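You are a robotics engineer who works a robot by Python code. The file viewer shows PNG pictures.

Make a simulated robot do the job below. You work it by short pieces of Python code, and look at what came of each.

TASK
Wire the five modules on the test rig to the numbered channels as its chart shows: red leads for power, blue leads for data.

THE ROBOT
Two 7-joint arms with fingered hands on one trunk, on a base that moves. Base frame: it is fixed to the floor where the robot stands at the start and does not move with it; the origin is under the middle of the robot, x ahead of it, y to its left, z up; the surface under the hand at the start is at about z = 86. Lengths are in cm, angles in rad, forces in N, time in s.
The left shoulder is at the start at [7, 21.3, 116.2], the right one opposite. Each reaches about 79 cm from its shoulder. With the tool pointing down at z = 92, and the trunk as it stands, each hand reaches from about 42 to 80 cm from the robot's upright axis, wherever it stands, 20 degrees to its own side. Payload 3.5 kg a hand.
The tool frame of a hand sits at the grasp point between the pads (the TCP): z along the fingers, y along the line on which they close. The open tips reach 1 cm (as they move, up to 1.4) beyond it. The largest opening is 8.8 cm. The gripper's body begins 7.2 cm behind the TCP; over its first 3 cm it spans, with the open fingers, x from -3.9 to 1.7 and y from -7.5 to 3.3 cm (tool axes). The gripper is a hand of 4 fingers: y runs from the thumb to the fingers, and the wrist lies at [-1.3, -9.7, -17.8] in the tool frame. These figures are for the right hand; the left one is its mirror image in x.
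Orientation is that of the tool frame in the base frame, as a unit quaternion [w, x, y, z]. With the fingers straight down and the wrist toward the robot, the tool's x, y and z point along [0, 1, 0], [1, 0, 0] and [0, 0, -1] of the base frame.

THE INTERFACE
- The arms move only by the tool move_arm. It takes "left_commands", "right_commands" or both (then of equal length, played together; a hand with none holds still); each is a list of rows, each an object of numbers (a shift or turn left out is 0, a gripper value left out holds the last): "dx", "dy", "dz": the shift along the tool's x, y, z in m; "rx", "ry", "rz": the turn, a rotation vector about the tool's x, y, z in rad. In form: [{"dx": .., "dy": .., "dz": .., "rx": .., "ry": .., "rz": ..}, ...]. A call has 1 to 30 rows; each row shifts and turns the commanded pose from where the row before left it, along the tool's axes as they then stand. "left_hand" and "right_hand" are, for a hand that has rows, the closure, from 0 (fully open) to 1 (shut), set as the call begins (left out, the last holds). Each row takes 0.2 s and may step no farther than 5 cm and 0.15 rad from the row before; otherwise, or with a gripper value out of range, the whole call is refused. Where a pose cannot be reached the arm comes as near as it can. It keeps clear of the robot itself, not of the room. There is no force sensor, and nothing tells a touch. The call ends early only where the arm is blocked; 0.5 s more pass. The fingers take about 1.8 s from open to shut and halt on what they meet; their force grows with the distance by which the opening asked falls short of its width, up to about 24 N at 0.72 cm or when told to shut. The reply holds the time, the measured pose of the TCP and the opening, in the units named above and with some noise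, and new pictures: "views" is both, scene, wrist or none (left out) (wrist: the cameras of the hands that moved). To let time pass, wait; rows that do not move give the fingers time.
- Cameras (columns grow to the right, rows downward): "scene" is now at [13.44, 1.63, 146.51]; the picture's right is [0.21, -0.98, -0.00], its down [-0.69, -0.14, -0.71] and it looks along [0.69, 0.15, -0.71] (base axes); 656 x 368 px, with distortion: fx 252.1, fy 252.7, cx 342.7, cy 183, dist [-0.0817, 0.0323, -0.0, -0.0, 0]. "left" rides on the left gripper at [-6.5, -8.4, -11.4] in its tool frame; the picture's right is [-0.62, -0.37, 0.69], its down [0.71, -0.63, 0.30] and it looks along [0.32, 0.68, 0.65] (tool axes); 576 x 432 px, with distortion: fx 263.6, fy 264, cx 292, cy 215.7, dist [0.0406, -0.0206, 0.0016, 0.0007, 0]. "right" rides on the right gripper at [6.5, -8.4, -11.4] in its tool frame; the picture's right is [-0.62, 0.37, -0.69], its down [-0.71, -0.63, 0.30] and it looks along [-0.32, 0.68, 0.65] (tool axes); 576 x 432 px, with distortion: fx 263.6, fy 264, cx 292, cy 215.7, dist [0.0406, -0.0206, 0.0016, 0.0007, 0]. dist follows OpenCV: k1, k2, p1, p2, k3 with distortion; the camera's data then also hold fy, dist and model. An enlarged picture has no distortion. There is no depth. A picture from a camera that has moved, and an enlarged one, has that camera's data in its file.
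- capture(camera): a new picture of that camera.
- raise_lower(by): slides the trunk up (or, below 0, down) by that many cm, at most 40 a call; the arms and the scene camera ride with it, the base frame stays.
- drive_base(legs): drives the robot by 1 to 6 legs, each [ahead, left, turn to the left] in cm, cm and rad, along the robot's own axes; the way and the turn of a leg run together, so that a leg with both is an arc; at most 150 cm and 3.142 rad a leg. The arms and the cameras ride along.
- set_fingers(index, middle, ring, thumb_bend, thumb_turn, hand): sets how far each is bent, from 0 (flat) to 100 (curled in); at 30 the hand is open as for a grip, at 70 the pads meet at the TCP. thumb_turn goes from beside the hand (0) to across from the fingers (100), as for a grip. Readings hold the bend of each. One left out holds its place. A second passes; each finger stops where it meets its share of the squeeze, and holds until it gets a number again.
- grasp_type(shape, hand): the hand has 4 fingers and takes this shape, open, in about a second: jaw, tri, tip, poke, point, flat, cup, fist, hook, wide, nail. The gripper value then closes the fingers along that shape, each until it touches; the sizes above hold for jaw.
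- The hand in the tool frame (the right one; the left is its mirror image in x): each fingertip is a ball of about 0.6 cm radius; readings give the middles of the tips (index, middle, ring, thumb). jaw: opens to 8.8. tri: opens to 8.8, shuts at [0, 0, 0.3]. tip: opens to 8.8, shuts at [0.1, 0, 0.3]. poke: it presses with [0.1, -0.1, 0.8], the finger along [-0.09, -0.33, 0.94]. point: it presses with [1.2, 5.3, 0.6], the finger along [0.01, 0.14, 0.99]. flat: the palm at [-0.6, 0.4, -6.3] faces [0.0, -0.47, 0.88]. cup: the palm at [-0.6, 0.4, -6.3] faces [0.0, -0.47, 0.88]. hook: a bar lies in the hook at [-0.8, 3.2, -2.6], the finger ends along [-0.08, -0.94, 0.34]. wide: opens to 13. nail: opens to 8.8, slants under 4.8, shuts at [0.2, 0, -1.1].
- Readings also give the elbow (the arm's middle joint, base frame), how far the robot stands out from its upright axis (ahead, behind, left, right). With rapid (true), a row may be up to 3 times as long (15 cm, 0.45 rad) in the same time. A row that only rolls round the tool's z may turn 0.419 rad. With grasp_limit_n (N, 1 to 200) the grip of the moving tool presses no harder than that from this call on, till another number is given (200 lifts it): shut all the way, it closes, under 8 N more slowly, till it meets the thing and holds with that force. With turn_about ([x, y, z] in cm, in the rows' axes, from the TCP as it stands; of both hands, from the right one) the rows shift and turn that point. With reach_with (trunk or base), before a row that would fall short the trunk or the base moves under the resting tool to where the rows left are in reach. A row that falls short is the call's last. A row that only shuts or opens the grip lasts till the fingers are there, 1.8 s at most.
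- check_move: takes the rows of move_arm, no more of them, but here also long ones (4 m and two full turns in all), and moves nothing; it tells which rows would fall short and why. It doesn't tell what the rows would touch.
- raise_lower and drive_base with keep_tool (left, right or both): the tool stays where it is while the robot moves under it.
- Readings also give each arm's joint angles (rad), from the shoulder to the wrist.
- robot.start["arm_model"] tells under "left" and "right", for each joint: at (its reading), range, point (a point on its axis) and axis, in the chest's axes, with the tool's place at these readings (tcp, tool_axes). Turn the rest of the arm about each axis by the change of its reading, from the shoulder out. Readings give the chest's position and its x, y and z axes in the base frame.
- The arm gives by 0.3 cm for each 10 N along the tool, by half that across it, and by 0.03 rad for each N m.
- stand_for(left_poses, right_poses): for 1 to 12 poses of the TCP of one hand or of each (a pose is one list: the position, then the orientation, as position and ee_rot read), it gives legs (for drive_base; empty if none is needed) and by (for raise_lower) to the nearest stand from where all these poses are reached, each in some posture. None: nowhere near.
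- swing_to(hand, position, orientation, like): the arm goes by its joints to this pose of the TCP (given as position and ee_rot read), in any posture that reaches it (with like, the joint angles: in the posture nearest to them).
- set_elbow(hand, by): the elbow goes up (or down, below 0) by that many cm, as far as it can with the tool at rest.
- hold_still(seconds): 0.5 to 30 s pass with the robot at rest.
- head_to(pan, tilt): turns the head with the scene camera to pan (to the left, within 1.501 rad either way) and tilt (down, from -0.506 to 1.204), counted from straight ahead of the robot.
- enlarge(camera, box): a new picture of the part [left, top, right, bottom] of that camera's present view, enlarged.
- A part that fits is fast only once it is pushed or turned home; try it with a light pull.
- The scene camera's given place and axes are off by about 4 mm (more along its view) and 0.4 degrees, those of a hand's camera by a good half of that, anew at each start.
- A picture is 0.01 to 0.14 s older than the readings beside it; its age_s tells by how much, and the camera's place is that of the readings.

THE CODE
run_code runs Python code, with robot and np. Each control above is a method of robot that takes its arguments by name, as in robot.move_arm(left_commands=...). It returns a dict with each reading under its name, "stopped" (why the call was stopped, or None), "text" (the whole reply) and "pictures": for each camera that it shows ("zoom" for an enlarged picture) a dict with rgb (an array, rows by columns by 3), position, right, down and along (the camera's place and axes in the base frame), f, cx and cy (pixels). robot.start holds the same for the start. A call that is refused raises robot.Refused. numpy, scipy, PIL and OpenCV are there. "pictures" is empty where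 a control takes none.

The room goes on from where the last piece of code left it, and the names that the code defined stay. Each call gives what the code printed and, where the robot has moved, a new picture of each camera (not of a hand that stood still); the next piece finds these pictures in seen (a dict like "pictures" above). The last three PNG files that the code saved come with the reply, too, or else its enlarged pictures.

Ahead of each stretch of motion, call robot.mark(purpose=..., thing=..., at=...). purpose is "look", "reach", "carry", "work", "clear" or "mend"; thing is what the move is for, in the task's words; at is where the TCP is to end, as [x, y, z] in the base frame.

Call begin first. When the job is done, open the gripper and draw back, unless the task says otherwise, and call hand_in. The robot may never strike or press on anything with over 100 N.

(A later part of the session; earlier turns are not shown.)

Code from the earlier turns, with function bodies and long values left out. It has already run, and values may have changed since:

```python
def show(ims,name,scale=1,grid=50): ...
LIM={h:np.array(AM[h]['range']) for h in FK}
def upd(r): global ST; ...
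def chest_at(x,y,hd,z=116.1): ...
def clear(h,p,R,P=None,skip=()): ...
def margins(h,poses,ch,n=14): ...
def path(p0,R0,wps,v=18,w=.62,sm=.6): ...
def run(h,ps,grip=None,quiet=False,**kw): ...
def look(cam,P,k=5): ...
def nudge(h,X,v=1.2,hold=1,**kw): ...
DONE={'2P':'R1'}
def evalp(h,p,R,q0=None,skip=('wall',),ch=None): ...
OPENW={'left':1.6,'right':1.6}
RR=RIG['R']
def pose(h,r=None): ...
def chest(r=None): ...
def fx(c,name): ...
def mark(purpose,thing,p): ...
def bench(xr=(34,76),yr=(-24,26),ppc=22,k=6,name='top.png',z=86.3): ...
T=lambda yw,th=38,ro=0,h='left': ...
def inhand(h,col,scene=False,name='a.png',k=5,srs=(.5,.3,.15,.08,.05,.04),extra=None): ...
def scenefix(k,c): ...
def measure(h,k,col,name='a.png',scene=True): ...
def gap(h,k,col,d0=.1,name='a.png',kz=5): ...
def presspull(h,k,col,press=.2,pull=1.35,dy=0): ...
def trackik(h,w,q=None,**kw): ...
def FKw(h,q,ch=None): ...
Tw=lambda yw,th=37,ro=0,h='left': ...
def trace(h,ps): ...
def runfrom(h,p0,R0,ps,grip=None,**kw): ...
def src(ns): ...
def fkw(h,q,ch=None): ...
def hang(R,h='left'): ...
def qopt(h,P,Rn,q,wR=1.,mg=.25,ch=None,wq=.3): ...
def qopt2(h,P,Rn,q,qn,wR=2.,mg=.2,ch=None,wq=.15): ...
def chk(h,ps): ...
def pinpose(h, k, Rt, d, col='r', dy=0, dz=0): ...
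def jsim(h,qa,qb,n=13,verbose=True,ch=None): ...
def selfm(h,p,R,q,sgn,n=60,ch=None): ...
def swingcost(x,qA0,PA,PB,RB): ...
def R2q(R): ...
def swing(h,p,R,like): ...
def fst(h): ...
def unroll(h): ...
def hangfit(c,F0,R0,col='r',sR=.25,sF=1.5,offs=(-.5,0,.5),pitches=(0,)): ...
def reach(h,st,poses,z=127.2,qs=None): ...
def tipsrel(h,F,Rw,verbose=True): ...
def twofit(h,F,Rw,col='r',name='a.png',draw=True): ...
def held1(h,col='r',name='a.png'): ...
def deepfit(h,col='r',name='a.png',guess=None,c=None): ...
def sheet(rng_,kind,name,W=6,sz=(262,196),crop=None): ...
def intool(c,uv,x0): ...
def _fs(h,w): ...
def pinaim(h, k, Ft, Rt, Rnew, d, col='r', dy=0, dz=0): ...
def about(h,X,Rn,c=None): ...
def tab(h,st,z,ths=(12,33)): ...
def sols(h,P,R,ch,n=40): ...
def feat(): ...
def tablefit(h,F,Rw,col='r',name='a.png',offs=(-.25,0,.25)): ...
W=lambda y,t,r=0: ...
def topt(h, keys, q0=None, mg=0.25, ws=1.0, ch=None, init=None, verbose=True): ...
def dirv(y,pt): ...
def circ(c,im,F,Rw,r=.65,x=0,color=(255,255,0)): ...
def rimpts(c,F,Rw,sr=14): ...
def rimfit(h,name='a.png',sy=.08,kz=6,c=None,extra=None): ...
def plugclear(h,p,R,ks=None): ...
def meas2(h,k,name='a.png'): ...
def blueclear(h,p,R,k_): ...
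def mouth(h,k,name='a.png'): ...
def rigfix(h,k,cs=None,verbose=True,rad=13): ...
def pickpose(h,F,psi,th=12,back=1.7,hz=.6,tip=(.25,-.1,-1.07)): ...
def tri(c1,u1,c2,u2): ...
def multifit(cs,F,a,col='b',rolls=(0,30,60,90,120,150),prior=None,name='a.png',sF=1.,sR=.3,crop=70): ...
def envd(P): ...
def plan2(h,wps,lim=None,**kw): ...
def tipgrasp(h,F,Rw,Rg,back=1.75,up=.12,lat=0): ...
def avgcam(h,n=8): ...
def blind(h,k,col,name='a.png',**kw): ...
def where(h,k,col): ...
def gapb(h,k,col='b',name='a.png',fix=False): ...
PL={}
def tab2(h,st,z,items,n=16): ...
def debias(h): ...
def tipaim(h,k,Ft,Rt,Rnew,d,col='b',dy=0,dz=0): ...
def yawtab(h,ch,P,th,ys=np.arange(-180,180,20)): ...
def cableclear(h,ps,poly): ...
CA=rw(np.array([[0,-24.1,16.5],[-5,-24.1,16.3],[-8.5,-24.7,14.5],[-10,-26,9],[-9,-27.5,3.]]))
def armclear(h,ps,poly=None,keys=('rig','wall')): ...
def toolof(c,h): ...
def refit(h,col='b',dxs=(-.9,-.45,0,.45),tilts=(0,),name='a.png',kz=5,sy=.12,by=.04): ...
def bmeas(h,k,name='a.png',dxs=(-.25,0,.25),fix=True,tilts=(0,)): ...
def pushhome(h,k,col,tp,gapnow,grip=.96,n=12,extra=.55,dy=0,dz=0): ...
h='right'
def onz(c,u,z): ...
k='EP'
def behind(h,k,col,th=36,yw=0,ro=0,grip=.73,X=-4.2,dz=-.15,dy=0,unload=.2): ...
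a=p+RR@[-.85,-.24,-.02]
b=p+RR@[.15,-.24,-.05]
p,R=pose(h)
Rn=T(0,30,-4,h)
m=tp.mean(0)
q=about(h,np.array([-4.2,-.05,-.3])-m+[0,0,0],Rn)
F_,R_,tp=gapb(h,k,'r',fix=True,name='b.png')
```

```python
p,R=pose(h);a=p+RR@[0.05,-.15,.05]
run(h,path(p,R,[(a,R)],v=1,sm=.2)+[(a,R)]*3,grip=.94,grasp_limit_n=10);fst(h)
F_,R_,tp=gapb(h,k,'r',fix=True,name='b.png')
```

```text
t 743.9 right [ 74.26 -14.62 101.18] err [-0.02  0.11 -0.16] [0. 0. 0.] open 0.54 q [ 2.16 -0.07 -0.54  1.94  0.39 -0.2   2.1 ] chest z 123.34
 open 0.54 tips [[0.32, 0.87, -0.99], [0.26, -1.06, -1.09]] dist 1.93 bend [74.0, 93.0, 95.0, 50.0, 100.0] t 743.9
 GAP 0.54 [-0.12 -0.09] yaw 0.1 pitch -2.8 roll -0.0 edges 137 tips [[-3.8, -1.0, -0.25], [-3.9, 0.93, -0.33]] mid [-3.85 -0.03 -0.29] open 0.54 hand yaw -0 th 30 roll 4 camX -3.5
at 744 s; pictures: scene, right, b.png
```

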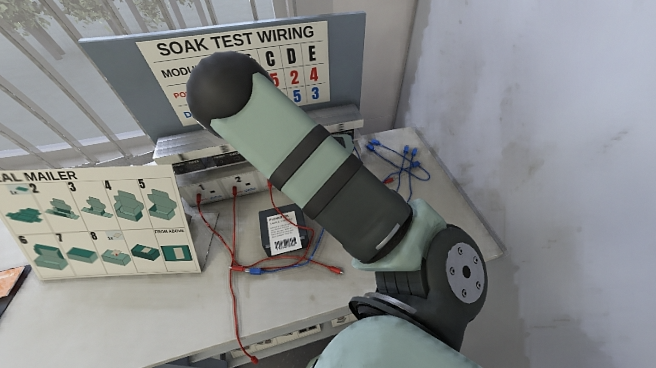

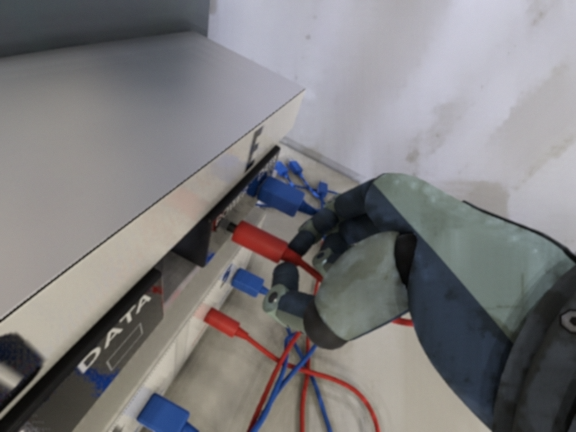

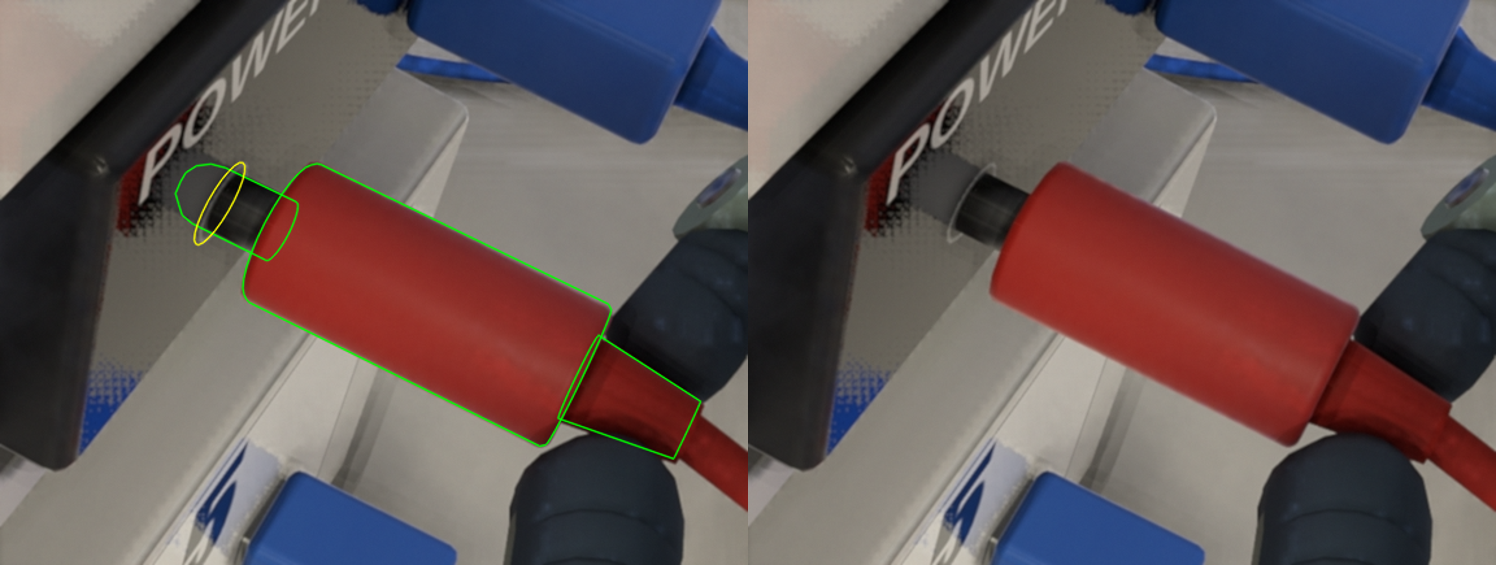

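```python
p,R=pose(h);a=p+RR@[.25,-.03,-.16];b=p+RR@[1.05,-.05,-.2]
mark('work','red plug in module E power: push it home',b)
run(h,path(p,R,[(a,R),(b,R)],v=1.0,sm=.2)+[(b,R)],grip=.96,grasp_limit_n=12);fst(h)
F_,R_,tp=gapb(h,k,'r',fix=True,name='b.png')
```

```text
t 746.0 right [ 74.99 -14.77 101.12] err [-0.32 -0.21  0.14] [-0.  -0.1  0.1] open 0.56 q [ 2.14 -0.06 -0.55  1.9   0.38 -0.21  2.09] chest z 123.34
 open 0.56 tips [[0.32, 0.87, -0.99], [0.04, -0.86, -1.19]] dist 1.76 bend [74.0, 93.0, 95.0, 50.0, 100.0] t 746.0
 GAP 0.48 [-0.2  -0.16] yaw 3.7 pitch 1.1 roll -0.0 edges 144 tips [[-3.04, -1.27, -0.45], [-3.38, 0.46, -0.53]] mid [-3.21 -0.41 -0.49] open 0.56 hand yaw -0 th 30 roll 4 camX -2.9
at 746 s; pictures: scene, right, b.png
```

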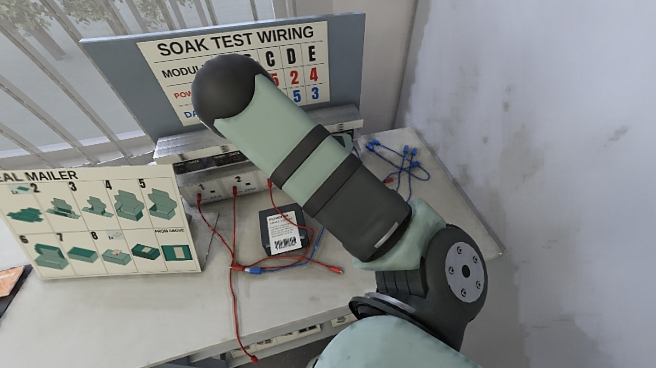

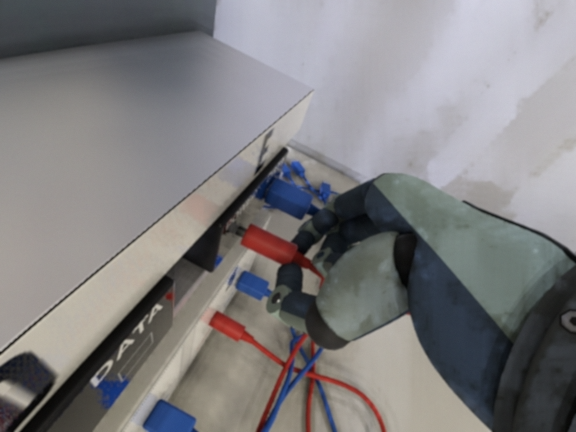

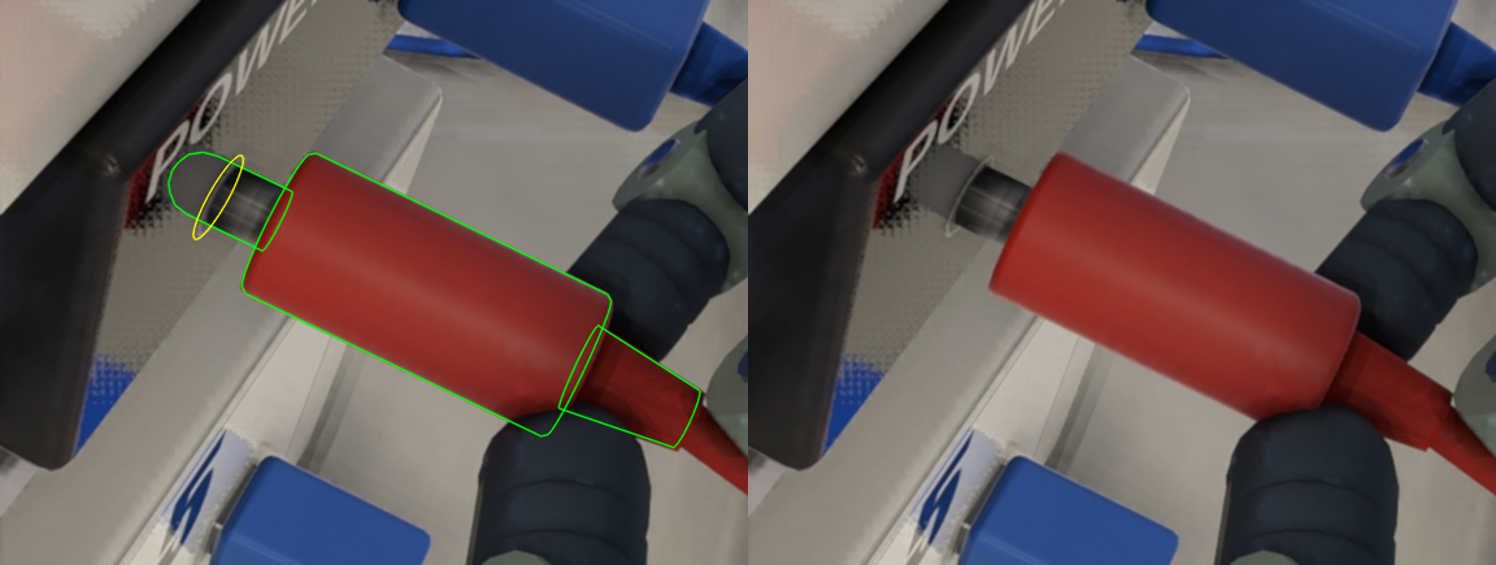

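```python
nudge(h,[.25,.38,.08],v=.6,hold=1);fst(h)
F_,R_,tp=gapb(h,k,'r',fix=True,name='b.png')
```

```text
t 747.7 right [ 75.08 -14.22 101.09] err [-0.12  0.15 -0.11] [-0.1 -0.   0.1] open 0.62 q [ 2.14 -0.06 -0.55  1.89  0.39 -0.22  2.09] chest z 123.34
 open 0.62 tips [[0.3, 0.79, -1.05], [-0.09, -0.81, -1.31]] dist 1.67 bend [74.0, 100.0, 100.0, 50.0, 100.0] t 747.7
 GAP 0.37 [-0.09 -0.13] yaw -3.4 pitch -1.7 roll 0.0 edges 143 tips [[-3.0, -0.7, -0.42], [-3.46, 0.9, -0.5]] mid [-3.23  0.1  -0.46] open 0.62 hand yaw -0 th 30 roll 4 camX -2.7
at 748 s; pictures: scene, right, b.png
```

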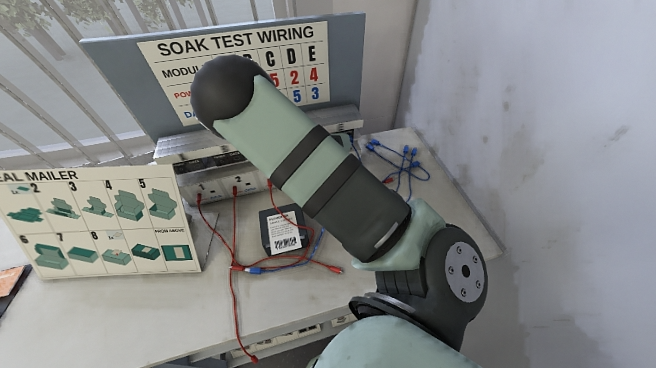

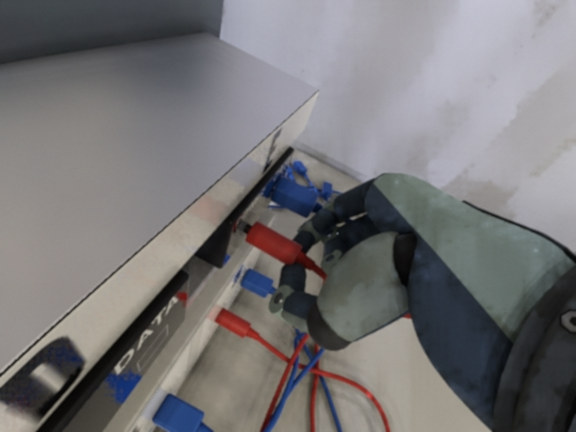

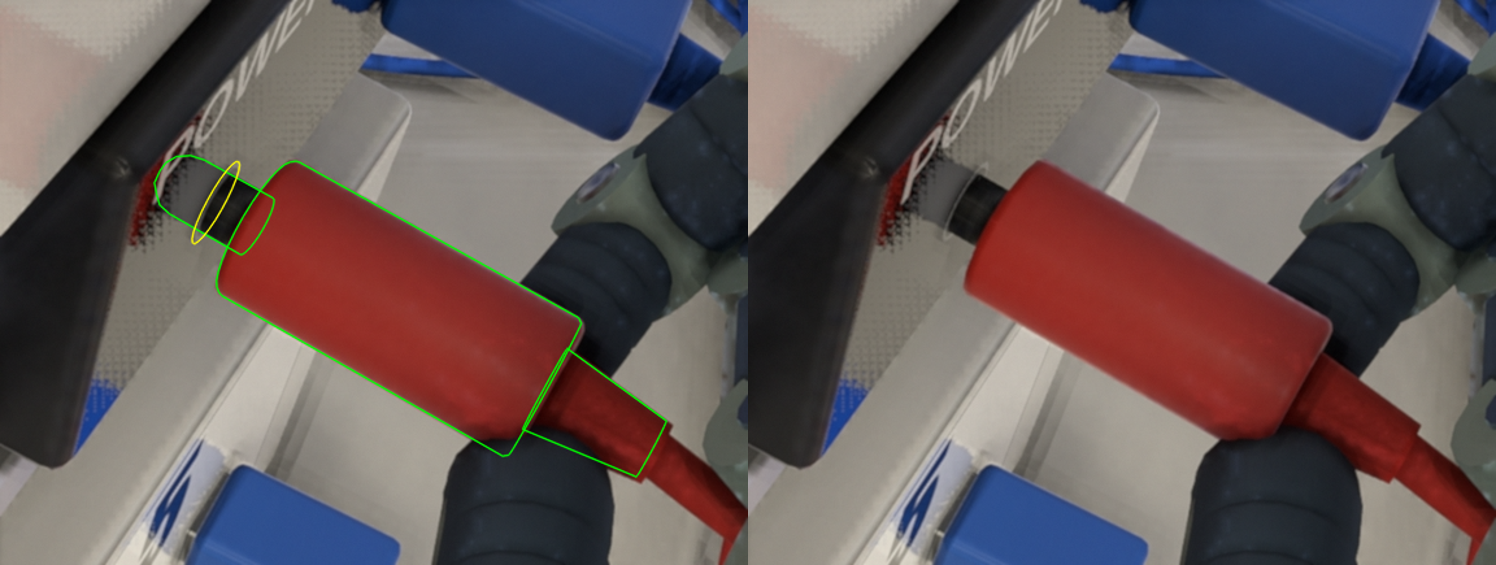

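```python
p,R=pose(h);a=p+RR@[-.55,-.05,0];b=p+RR@[-1.15,-.1,.32]
run(h,path(p,R,[(a,R),(b,R)],v=1.5,sm=.2)+[(b,R)],grip=.85,grasp_limit_n=12);fst(h)
F_,R_,tp=gapb(h,k,'r',fix=True,name='a.png')
```

```text
t 749.5 right [ 74.41 -14.44 101.42] err [ 0.46 -0.    0.01] [ 0.2  0.2 -0.2] open 1.28 q [ 2.16 -0.09 -0.56  1.94  0.36 -0.21  2.1 ] chest z 123.2
 open 1.28 tips [[0.29, 1.31, -0.99], [0.22, -1.34, -1.14]] dist 2.66 bend [73.0, 93.0, 96.0, 50.0, 100.0] t 749.5
 GAP 0.37 [-0.06 -0.11] yaw -3.1 pitch -1.5 roll 0.0 edges 164 tips [[-3.72, -1.23, -0.15], [-3.85, 1.42, -0.23]] mid [-3.79  0.09 -0.19] open 1.28 hand yaw -0 th 30 roll 4 camX -3.4
at 750 s; pictures: scene, right, a.png
```

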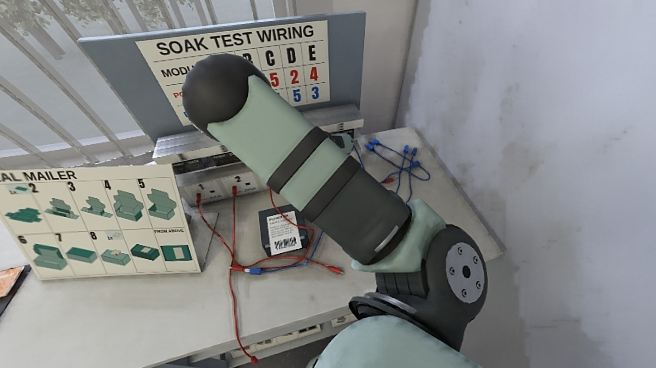

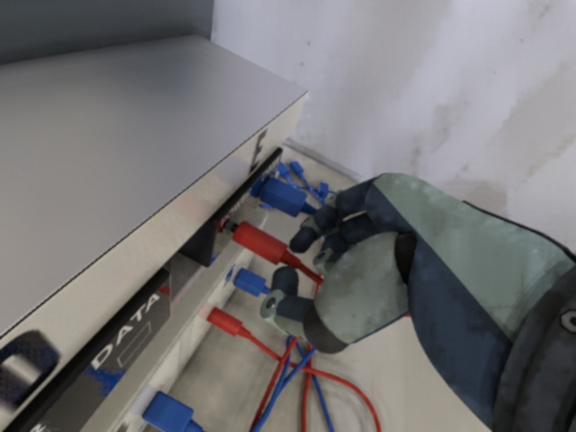

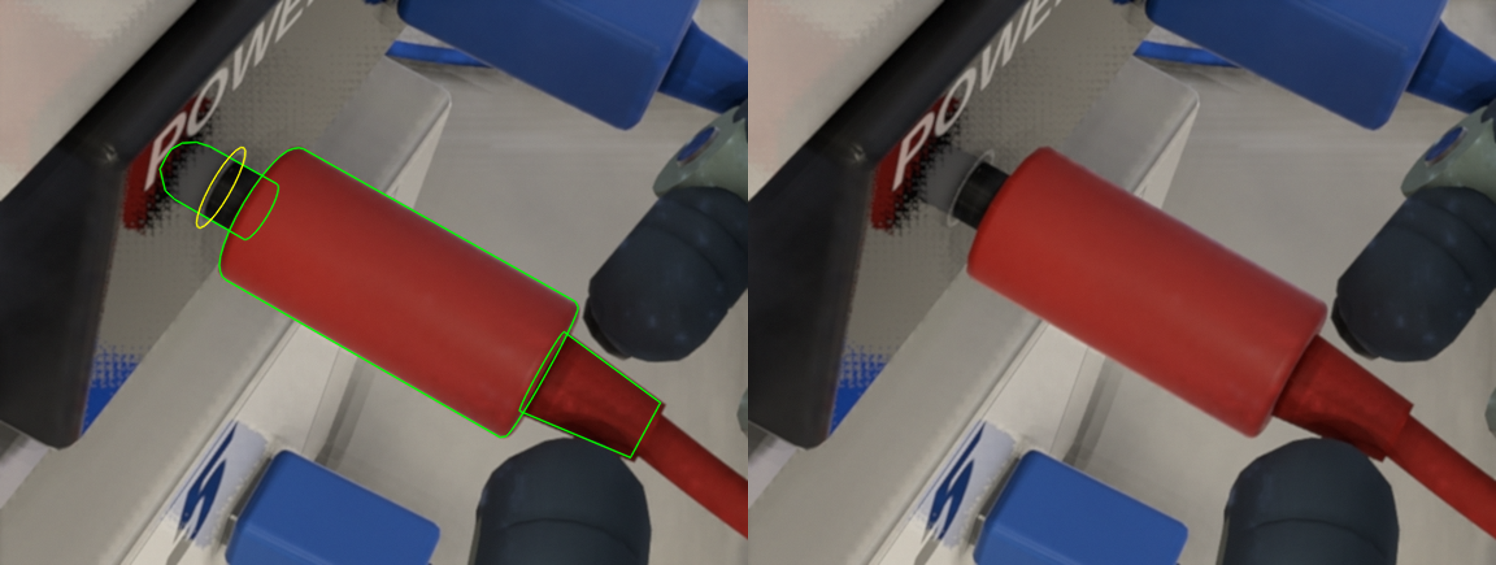

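```python
p,R=pose(h);a=p+RR@[0.1,-.08,.16];b=p+RR@[1.35,-.08,.05]
run(h,path(p,R,[(a,R)],v=1,sm=.2)+[(a,R)]*3+path(a,R,[(b,R)],v=1.2,sm=.2)+[(b,R)],grip=.96,grasp_limit_n=14);fst(h)
F_,R_,tp=gapb(h,k,'r',fix=True,name='a.png')
```

```text
t 753.6 right [ 74.77 -14.58 101.53] err [-0.99 -0.2   0.06] [-0.3 -0.3 -0.1] open 0.52 q [ 2.14 -0.08 -0.57  1.9   0.36 -0.23  2.09] chest z 123.22
 open 0.52 tips [[0.32, 0.84, -1.1], [0.12, -0.95, -1.19]] dist 1.80 bend [75.0, 95.0, 97.0, 50.0, 100.0] t 753.6
 GAP -0.05 [-0.12 -0.17] yaw 3.0 pitch 2.4 roll -0.1 edges 127 tips [[-3.37, -0.88, 0.22], [-3.58, 0.9, 0.07]] mid [-3.47  0.01  0.15] open 0.52 hand yaw -0 th 30 roll 4 camX -2.8
at 754 s; pictures: scene, right, a.png
```

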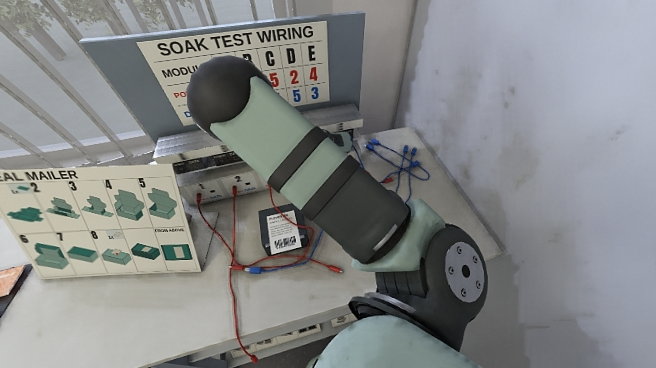

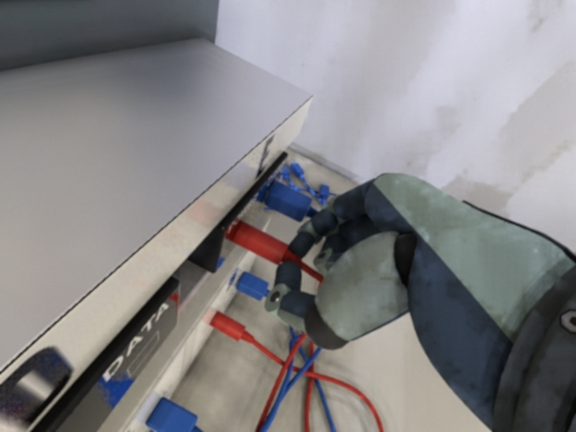

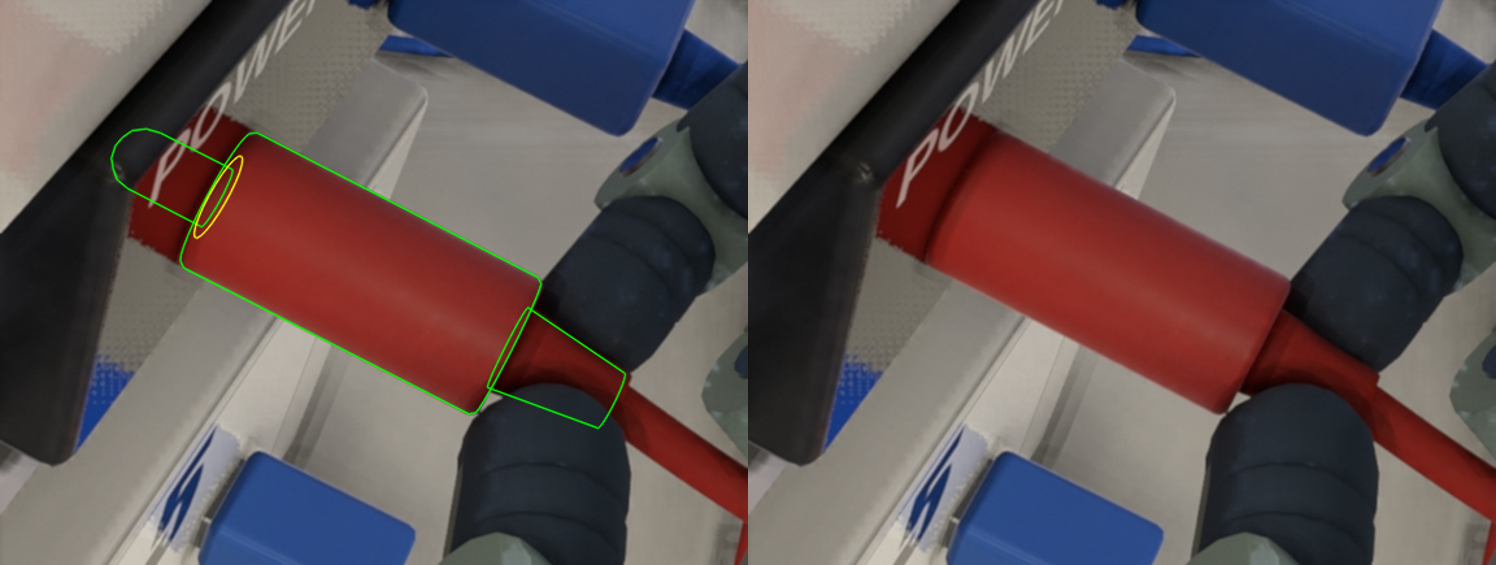

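```python
p,R=pose(h);b=p+RR@[-1.9,0,0]
mark('work','light pull on the red plug in module E power',p)
run(h,path(p,R,[(b,R)],v=2.2,sm=.2));print(pose(h)[0]-p);fst(h);r_=gap(h,k,'r')
```

```text
t 755.3 right [ 73.85 -14.53 101.42] err [ 0.97  0.24 -0.11] [ 0.1  0.4 -0.1] open 0.22 q [ 2.17 -0.1  -0.55  1.96  0.37 -0.19  2.11] chest z 123.18
[-0.92  0.05 -0.11]
 open 0.22 tips [[0.32, 0.7, -0.95], [0.14, -0.8, -1.19]] dist 1.53 bend [75.0, 94.0, 96.0, 51.0, 100.0] t 755.3
 GAP -0.01 [-0.05 -0.02] yaw 0.9 pitch 1.3 roll -0.0 edges 139 tips [[-4.24, -0.73, -0.02], [-4.51, 0.78, -0.01]] mid [-4.37  0.03 -0.02] open 0.22
at 755 s; pictures: scene, right, a.png
```

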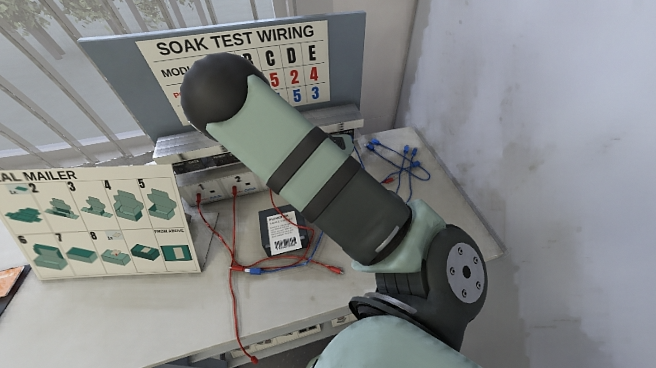

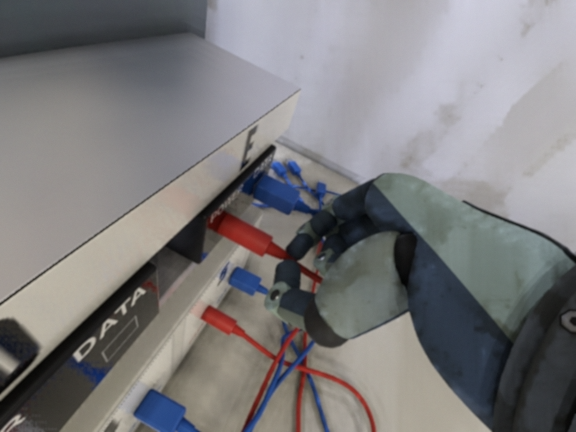

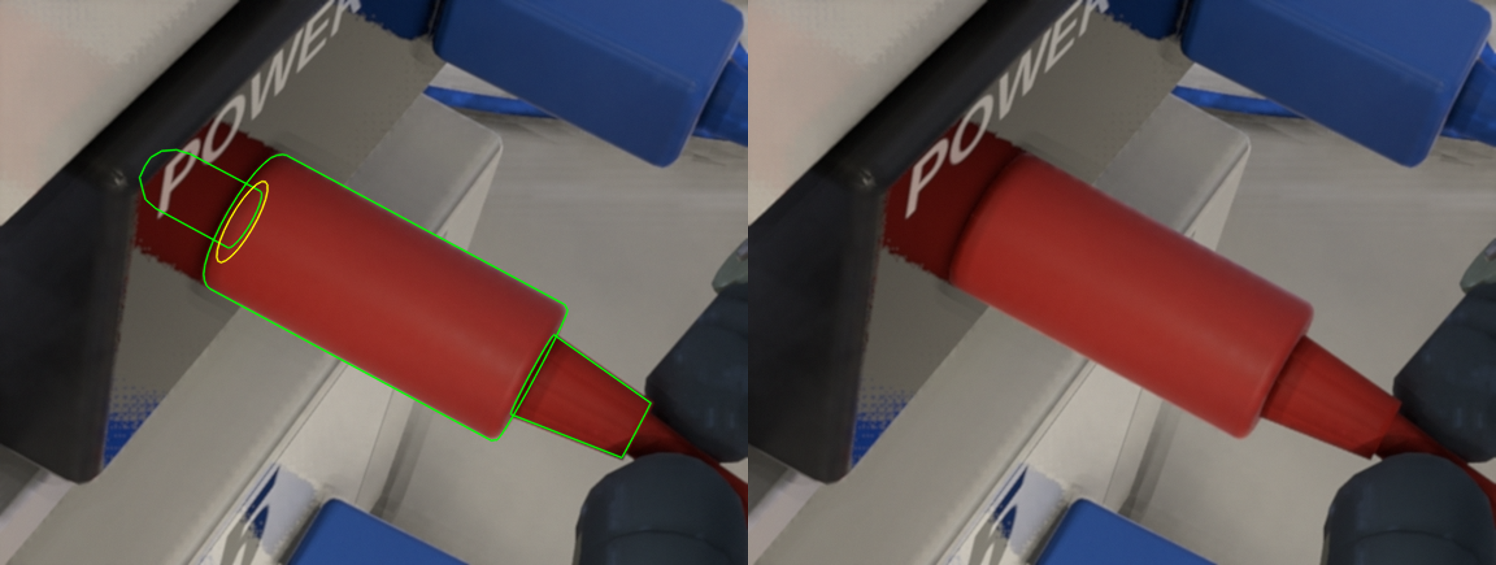

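```python
DONE['EP']='R5'
cs=bench((52,98),(-54,-16),ppc=24,k=6,name='top.png')
c=fx(robot.capture(camera='right')['pictures']['right'],'right');show([c],'b.png',scale=1.8)
```

```text
at 755 s; pictures: top.png, b.png
```

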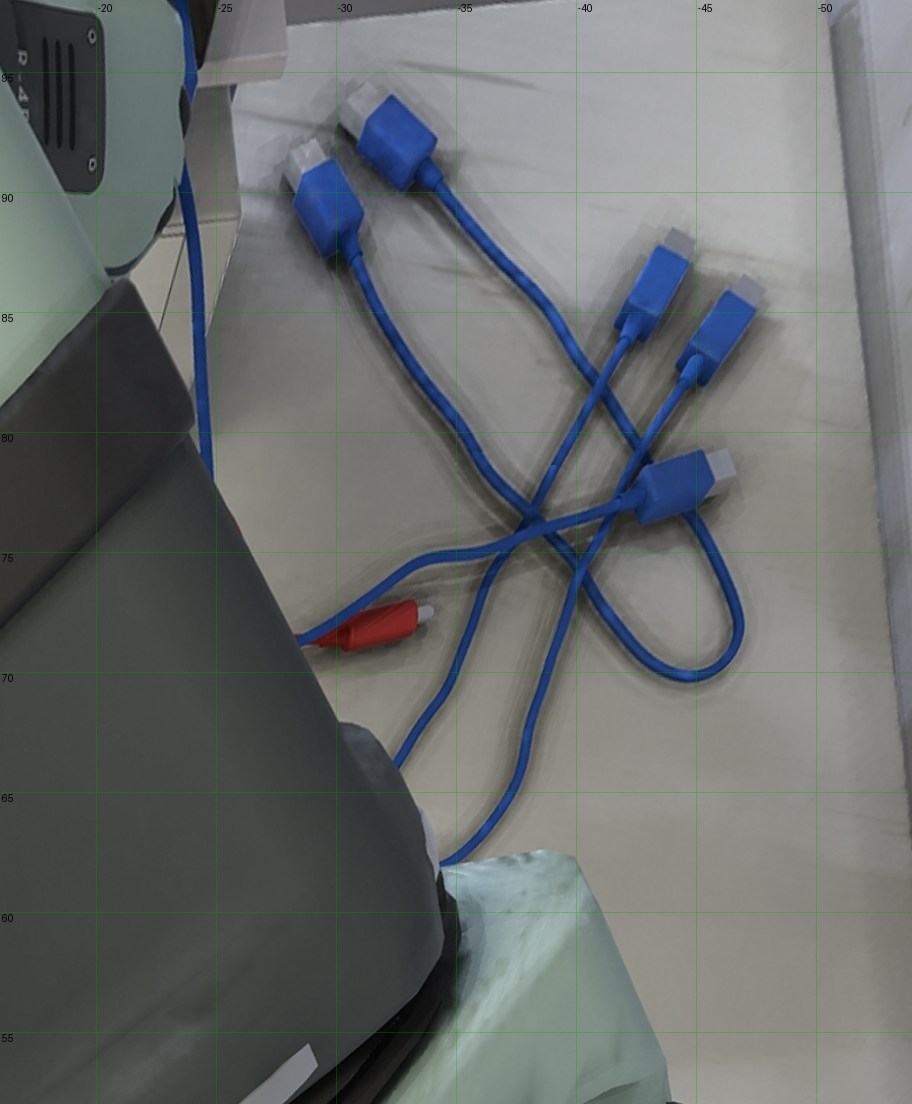

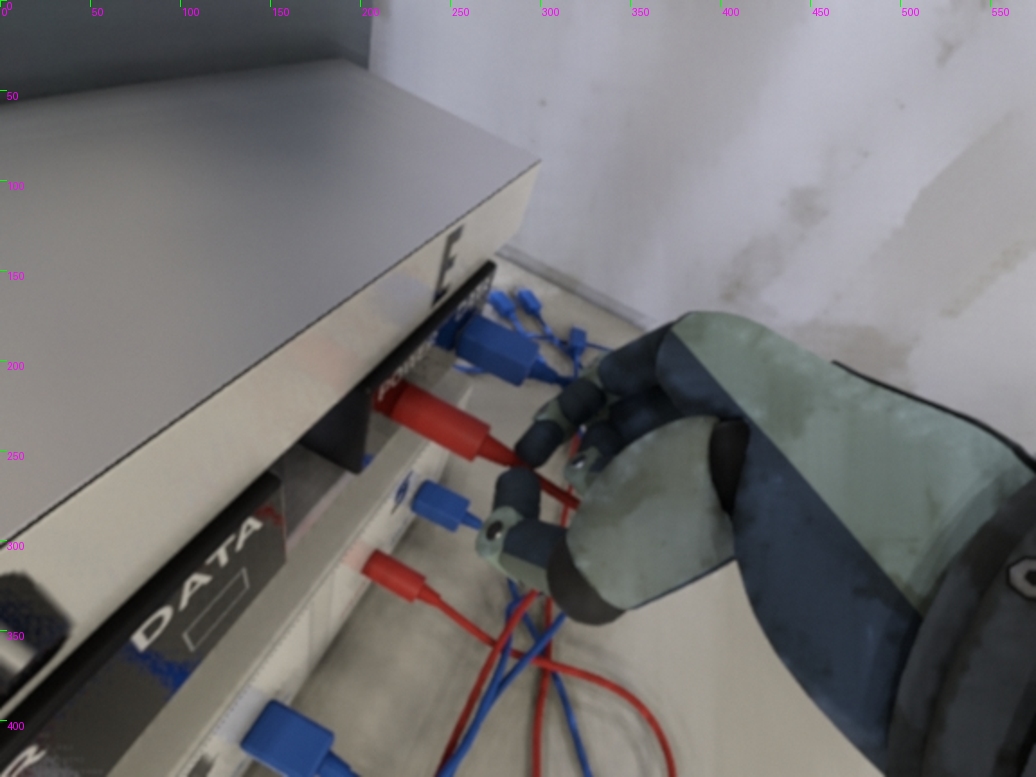

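```python
def ymap(h,ch,P,th,ys=np.arange(-180,180,20),z=86.7,mm=.15):
    ps_=[(np.array([*P,z]),Tw(a,th,0,h)) for a in ys];m=margins(h,ps_,ch,n=12)
    ok=[min(v[0] for k_,v in clear(h,*q).items() if k_!='table')>.8 for q in ps_]
    return ' '.join('%d(%.1f)'%(a,v) for a,v,o in zip(ys,m,ok) if v>mm and o)
OPENW['right']=2.4
ch=chest()
for P,ys in (((77.9,-44.3),[-88,92]),((83.5,-46.1),[-26,-10,154]),((91.2,-32.5),[42,-138]),((88.6,-29.6),[28,-152])):
    for th in (-15,0,15,30,42): print('R',P,th,ymap('right',ch,P,th,np.array(ys)))
for hd in (-.75,-1.0):
  chL=chest_at(8.2,-12.5,hd,120)
  for P in ((52,-22),(52,-32),(52,-42),(60,-22),(60,-32),(60,-42),(68,-32),(68,-42)):
    print('L',hd,P,ymap('left',chL,P,33))
```

```text
R (77.9, -44.3) -15 92(1.0)
R (77.9, -44.3) 0 92(0.8)
R (77.9, -44.3) 15 
R (77.9, -44.3) 30 
R (77.9, -44.3) 42 
R (83.5, -46.1) -15 
R (83.5, -46.1) 0 
R (83.5, -46.1) 15 -10(0.6)
R (83.5, -46.1) 30 -26(0.6) -10(0.8)
R (83.5, -46.1) 42 -26(0.7) -10(1.0)
R (91.2, -32.5) -15 
R (91.2, -32.5) 0 
R (91.2, -32.5) 15 
R (91.2, -32.5) 30 
R (91.2, -32.5) 42 42(0.9)
R (88.6, -29.6) -15 
R (88.6, -29.6) 0 
R (88.6, -29.6) 15 
R (88.6, -29.6) 30 
R (88.6, -29.6) 42 
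L -0.75 (52, -22) -180(0.7) -160(0.6) -140(0.4) -120(0.2) -20(0.2) 0(0.2) 20(0.2) 40(0.2) 60(0.2) 80(0.4) 100(0.6) 120(0.8) 140(1.0) 160(0.9)
L -0.75 (52, -32) -180(0.9) -160(0.7) -140(0.5) -120(0.4) -100(0.3) -80(0.3) -60(0.2) 60(0.2) 80(0.3) 100(0.4) 120(0.6) 140(0.8) 160(1.1)
L -0.75 (52, -42) -180(0.9) -160(0.9) -140(0.7) -120(0.6) -100(0.6) -80(0.4) 140(0.4) 160(0.8)
L -0.75 (60, -22) -180(0.9) -160(0.9) -140(0.6) -120(0.5) -100(0.3) -80(0.3) -60(0.3) -40(0.3) -20(0.3) 0(0.3) 20(0.2) 40(0.2) 60(0.3) 80(0.4) 100(0.4) 120(0.5)
L -0.75 (60, -32) -180(1.2) -160(1.0) -140(0.8) -120(0.6) -100(0.5) -80(0.5) -60(0.4) -40(0.3) 40(0.2) 140(0.4) 160(0.8)
L -0.75 (60, -42) -180(0.8) -160(1.1) -140(1.0) -120(0.8) -100(0.8) -80(0.5) -60(0.3)
L -0.75 (68, -32) -140(1.1) -120(0.9) -100(0.7) -80(0.7) -60(0.5) -40(0.4) -20(0.3) 20(0.2)
L -0.75 (68, -42) -160(0.6) -140(1.1) -120(1.1) -100(1.0) -80(0.8) -60(0.4) -40(0.3) -20(0.3)
L -1.0 (52, -22) -180(0.6) -160(0.5) -140(0.3) 40(0.2) 60(0.3) 80(0.6) 100(0.7) 120(0.9) 140(0.8) 160(0.7)
L -1.0 (52, -32) -180(0.7) -160(0.5) -140(0.4) -120(0.2) -80(0.2) -60(0.2) -40(0.2) -20(0.3) 0(0.3) 20(0.3) 40(0.2) 60(0.3) 80(0.5) 100(0.7) 120(0.8) 140(1.0) 160(0.9)
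L -1.0 (52, -42) -180(0.9) -160(0.7) -140(0.6) -120(0.4) -100(0.4) -80(0.4) -60(0.3) 120(0.5) 140(0.9) 160(1.1)
L -1.0 (60, -22) -180(0.8) -160(0.8) -140(0.5) -120(0.4) -100(0.2) -40(0.2) -20(0.4) 0(0.4) 20(0.3) 40(0.3) 60(0.3) 80(0.7) 100(0.6) 120(0.6)
L -1.0 (60, -32) -180(1.0) -160(0.8) -140(0.6) -120(0.5) -100(0.3) -80(0.3) -60(0.4) -40(0.4) -20(0.4) 0(0.3) 20(0.3) 40(0.3) 60(0.5) 80(0.3) 100(0.4) 120(0.5) 140(0.7) 160(1.0)
L -1.0 (60, -42) -180(1.2) -160(1.0) -140(0.8) -120(0.6) -100(0.5) -80(0.5) -60(0.4) -40(0.3) -20(0.2) 140(0.2) 160(0.8)
L -1.0 (68, -32) -140(0.9) -120(0.7) -100(0.6) -80(0.5) -60(0.6) -40(0.5) -20(0.5) 0(0.4) 20(0.3) 40(0.4)
L -1.0 (68, -42) -180(0.6) -160(1.1) -140(1.1) -120(0.9) -100(0.8) -80(0.8) -60(0.6) -40(0.4) -20(0.3)
at 755 s; pictures: none, as the robot has not moved
```

```python
cS=look('scene',[[78,-44,87]],6);cH=look('right',[[78,-44,87]],6)
FP,RP=multifit([cS,cH],PL['P4'][0],dirv(-92,0),'b',rolls=(0,30,150),name='a.png')
show([cS,cH],'b.png',scale=1.4,grid=0)
print(LIM['right'].round(2).tolist())
p,R=pose(h);hov=np.array([FP[0],FP[1]+1.4,94.]);OPENW[h]=2.2
wps=[(p+RR@[-1.5,0,2.2],T(0,28,-2,h),7),((71.5,-16.5,106),W(12,22)),((73,-27,105),W(45,10)),(hov+[-.5,2.5,3],W(82,-4)),(hov,W(90,-6))]
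ps=plan2(h,wps,v=16,w=.62);trace(h,ps);armclear(h,ps,CA);print(cableclear(h,ps,CA))
```

```text
31 [ 77.45 -45.62  86.34] yaw -82 pitch -17 roll -9
  26 [ 77.32 -46.25  85.97] yaw -102 pitch -12 roll -20
  14 [ 77.13 -46.04  86.19] yaw -104 pitch -11 roll 17
[[-1.15, 2.97], [-0.4, 2.57], [-2.57, 2.57], [0.03, 2.51], [-1.47, 1.47], [-2.01, 2.01], [-3.0, 3.0]]
sim rows 18 err 0.00 margin 0.33 q [ 2.16  0.97 -1.23  1.33 -0.75  0.15 -0.11] elbow [ 56. -27. 130.] {'rig': (3.8, 40, 0), 'board': (24.0, 49, 0), 'table': (8.4, 40, 17), 'wall': (6.0, 17, 17), 'box': (15.0, 21, 0)} 
check: every row is in reach 
0.33/1 0.35/1 0.37/1 0.40/1 0.43/3 0.41/3 0.40/3 0.41/3 0.43/3 0.45/0 0.49/0 0.53/0 0.58/0 0.63/0 0.69/0 0.75/0 0.72/4 0.71/4
arm axis to ('rig', 'wall') cable: 16/50/22 16/50/22 18/50/23 19/48/24 20/46/24 21/43/24 21/40/23 21/37/23 21/34/23 20/31/22 20/28/22 19/25/22 19/22/23 20/18/23 21/15/25 22/13/26 23/11/26 23/11/27
(0.8, 41, 0)
at 755 s; pictures: scene, a.png, b.png
```

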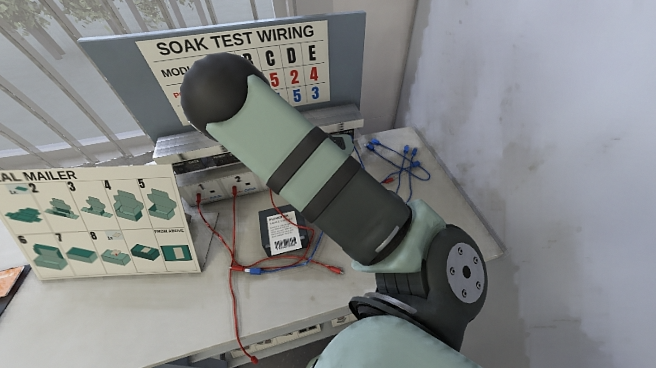

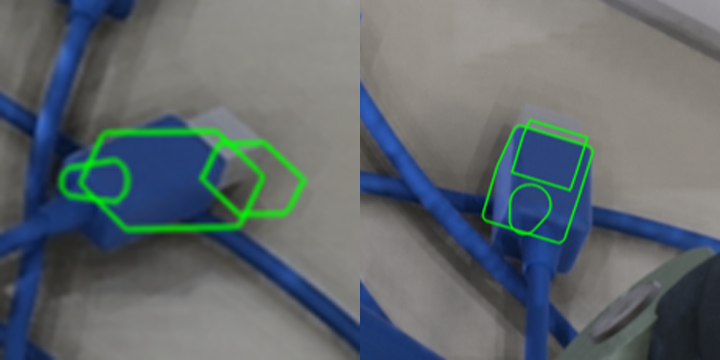

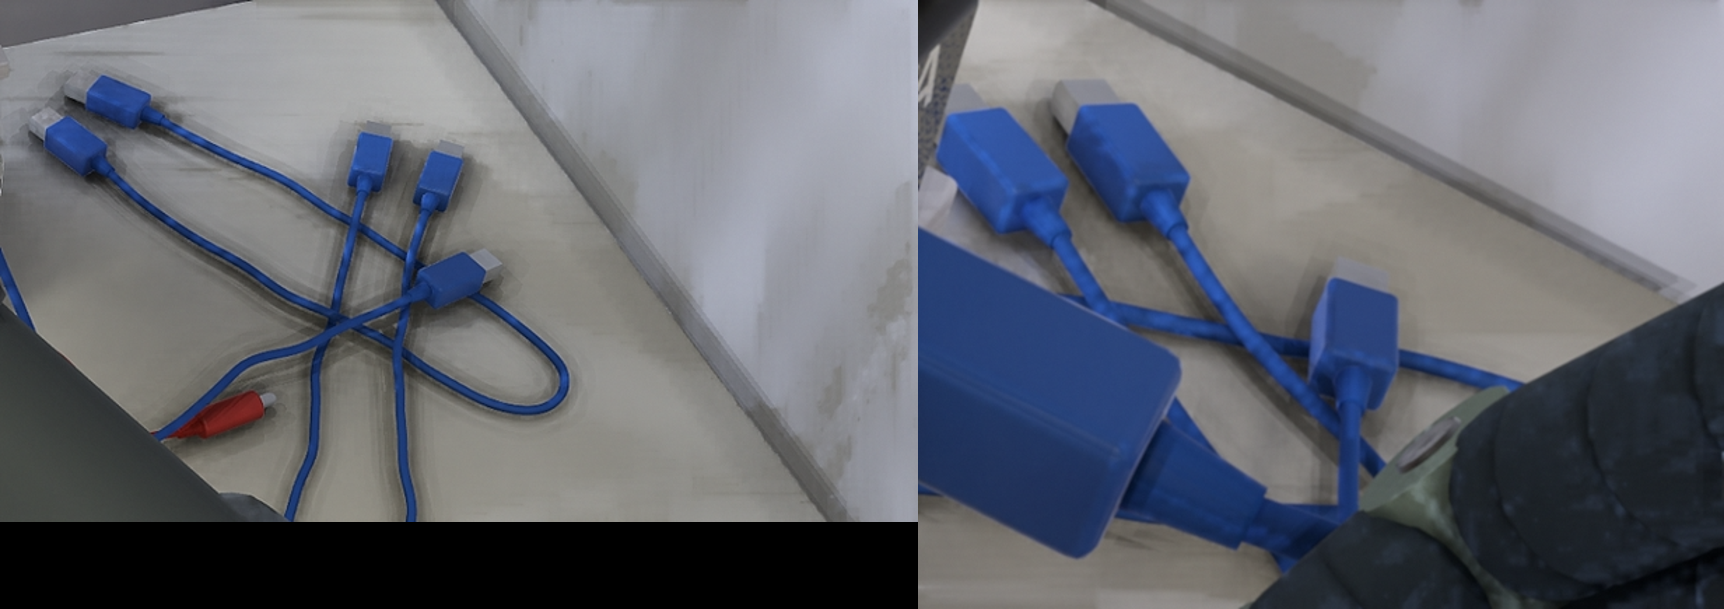

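```python
tail,e1=tri(cS,(428/1.4,293/1.4),cH,((1354-918)/1.4,384/1.4));tip,e2=tri(cS,(492/1.4,261/1.4),cH,((1364-918)/1.4,266/1.4));print(tail,e1,tip,e2)
a=tip-tail;a/=np.linalg.norm(a)
FP,RP=multifit([cS,cH],tail+a*2.8,a,'b',rolls=(0,20,40,60,90,120,140,160),name='a.png',sF=.3,sR=.12)
```

```text
[ 76.448 -42.265  87.032] 0.036985462047574164 [ 77.745 -45.773  87.211] 0.1340534587152097
  72 [ 77.46 -44.73  86.99] yaw -70 pitch -4 roll -1
  70 [ 77.46 -44.73  86.99] yaw -70 pitch -4 roll -1
  70 [ 77.46 -44.74  86.99] yaw -70 pitch -3 roll -1
at 755 s; pictures: a.png
```

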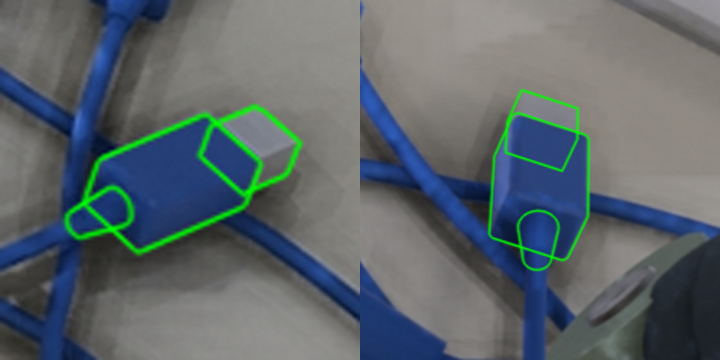

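```python
p,R=pose(h);G=FP-RP[:,0]*1.0+[0,0,.2];Rg=W(106,-10);hov=G+[0,0,6.5]
wps=[(p+RR@[-1.5,0,2.2],T(0,28,-2,h),7),((71.5,-16.5,106),W(12,22)),((73,-27,105),W(50,8)),(hov+[-.5,2.5,3],W(95,-8)),(hov,Rg)]
ps=plan2(h,wps,v=16,w=.64);trace(h,ps);armclear(h,ps,CA);print(evalp(h,G,Rg,q0=[2.16,.97,-1.23,1.33,-.75,.15,-.11],skip=()))
assert plan2.ok
mark('clear','red plug in module E power',wps[1][0])
run(h,[(p,R)]*2,grip=.78,grasp_limit_n=10,quiet=True)
mark('reach','free plug of the blue lead from channel 4 (it lies on the two spare leads)',hov)
run(h,ps)
upd(robot.grasp_type(shape='tip',hand=h));fst(h)
cs=bench((40,82),(-36,8),ppc=22,k=6,name='top.png')
```

```text
sim rows 20 err 0.00 margin 0.33 q [ 2.16  1.03 -1.26  1.27 -0.91  0.16 -0.4 ] elbow [ 55. -28. 130.] {'rig': (3.8, 40, 0), 'board': (24.0, 49, 0), 'table': (8.1, 40, 19), 'wall': (5.9, 19, 19), 'box': (15.0, 21, 0)} 
check: every row is in reach 
0.33/1 0.35/1 0.37/1 0.40/1 0.43/3 0.41/3 0.40/3 0.40/3 0.42/3 0.44/0 0.46/0 0.50/0 0.54/0 0.59/0 0.63/0 0.68/0 0.67/4 0.60/4 0.57/4 0.56/4
arm axis to ('rig', 'wall') cable: 16/50/22 16/50/22 18/50/23 19/48/24 20/46/24 21/43/24 21/40/23 21/38/23 21/35/23 21/32/23 20/30/22 20/27/22 19/24/22 20/22/23 20/19/23 21/16/24 22/14/26 23/12/27 24/10/27 24/10/27
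(np.float64(0.00022665952357333322), 0.6717768230260117, {'rig': (16.9, 36), 'board': (49.2, 54), 'table': (1.6, 40), 'wall': (5.9, 19), 'box': (32.9, 54)}, array([ 1.941,  1.151, -0.951,  1.159, -0.794,  0.181, -0.432]))
t 761.0 right [ 77.14 -43.81  93.71] err [ 0.02 -0.02 -0.04] [-0.   0.1 -0.1] open 1.88 q [ 2.36  1.06 -1.26  1.3  -0.79  0.07 -0.52] chest z 123.22
 open 7.95 tips [[-0.03, 4.71, 0.29], [0.04, -4.81, 0.25]] dist 9.52 bend [32.0, 93.0, 95.0, 35.0, 97.0] t 761.9
at 766 s; pictures: scene, right, top.png
```

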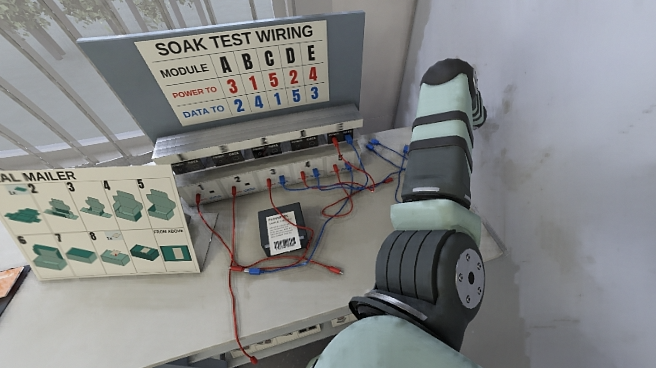

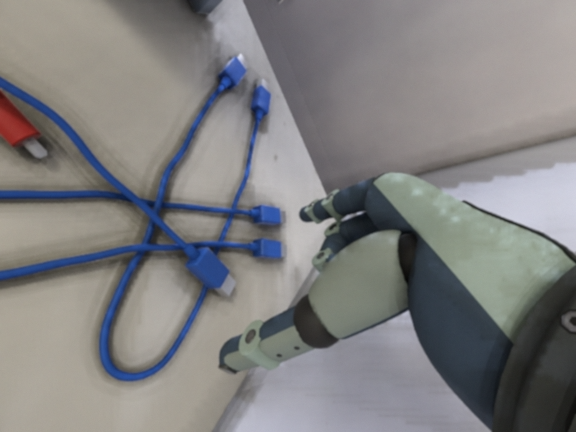

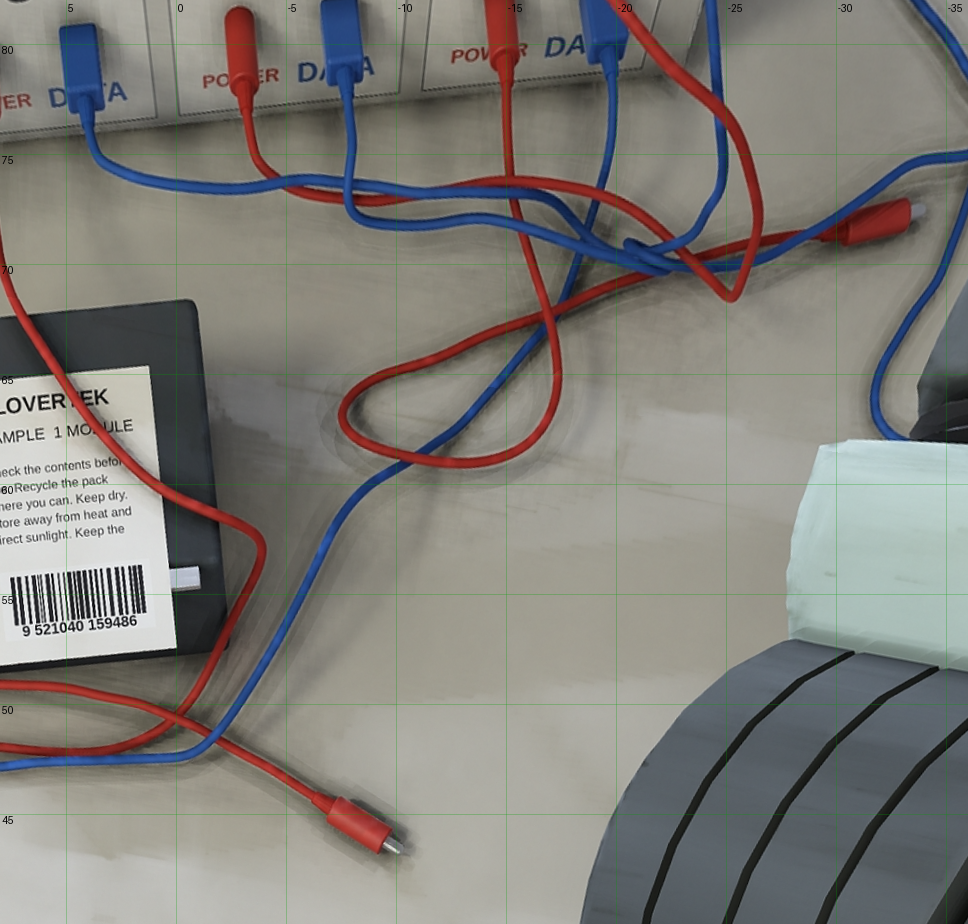

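```python
cS=look('scene',[[70,-21,88]],9);show([cS],'a.png',scale=2,grid=0)
cS2=look('scene',[[71,-19,94]],4.5);show([cS2],'b.png',scale=2,grid=0)
```

```text
at 770 s; pictures: a.png, b.png
```

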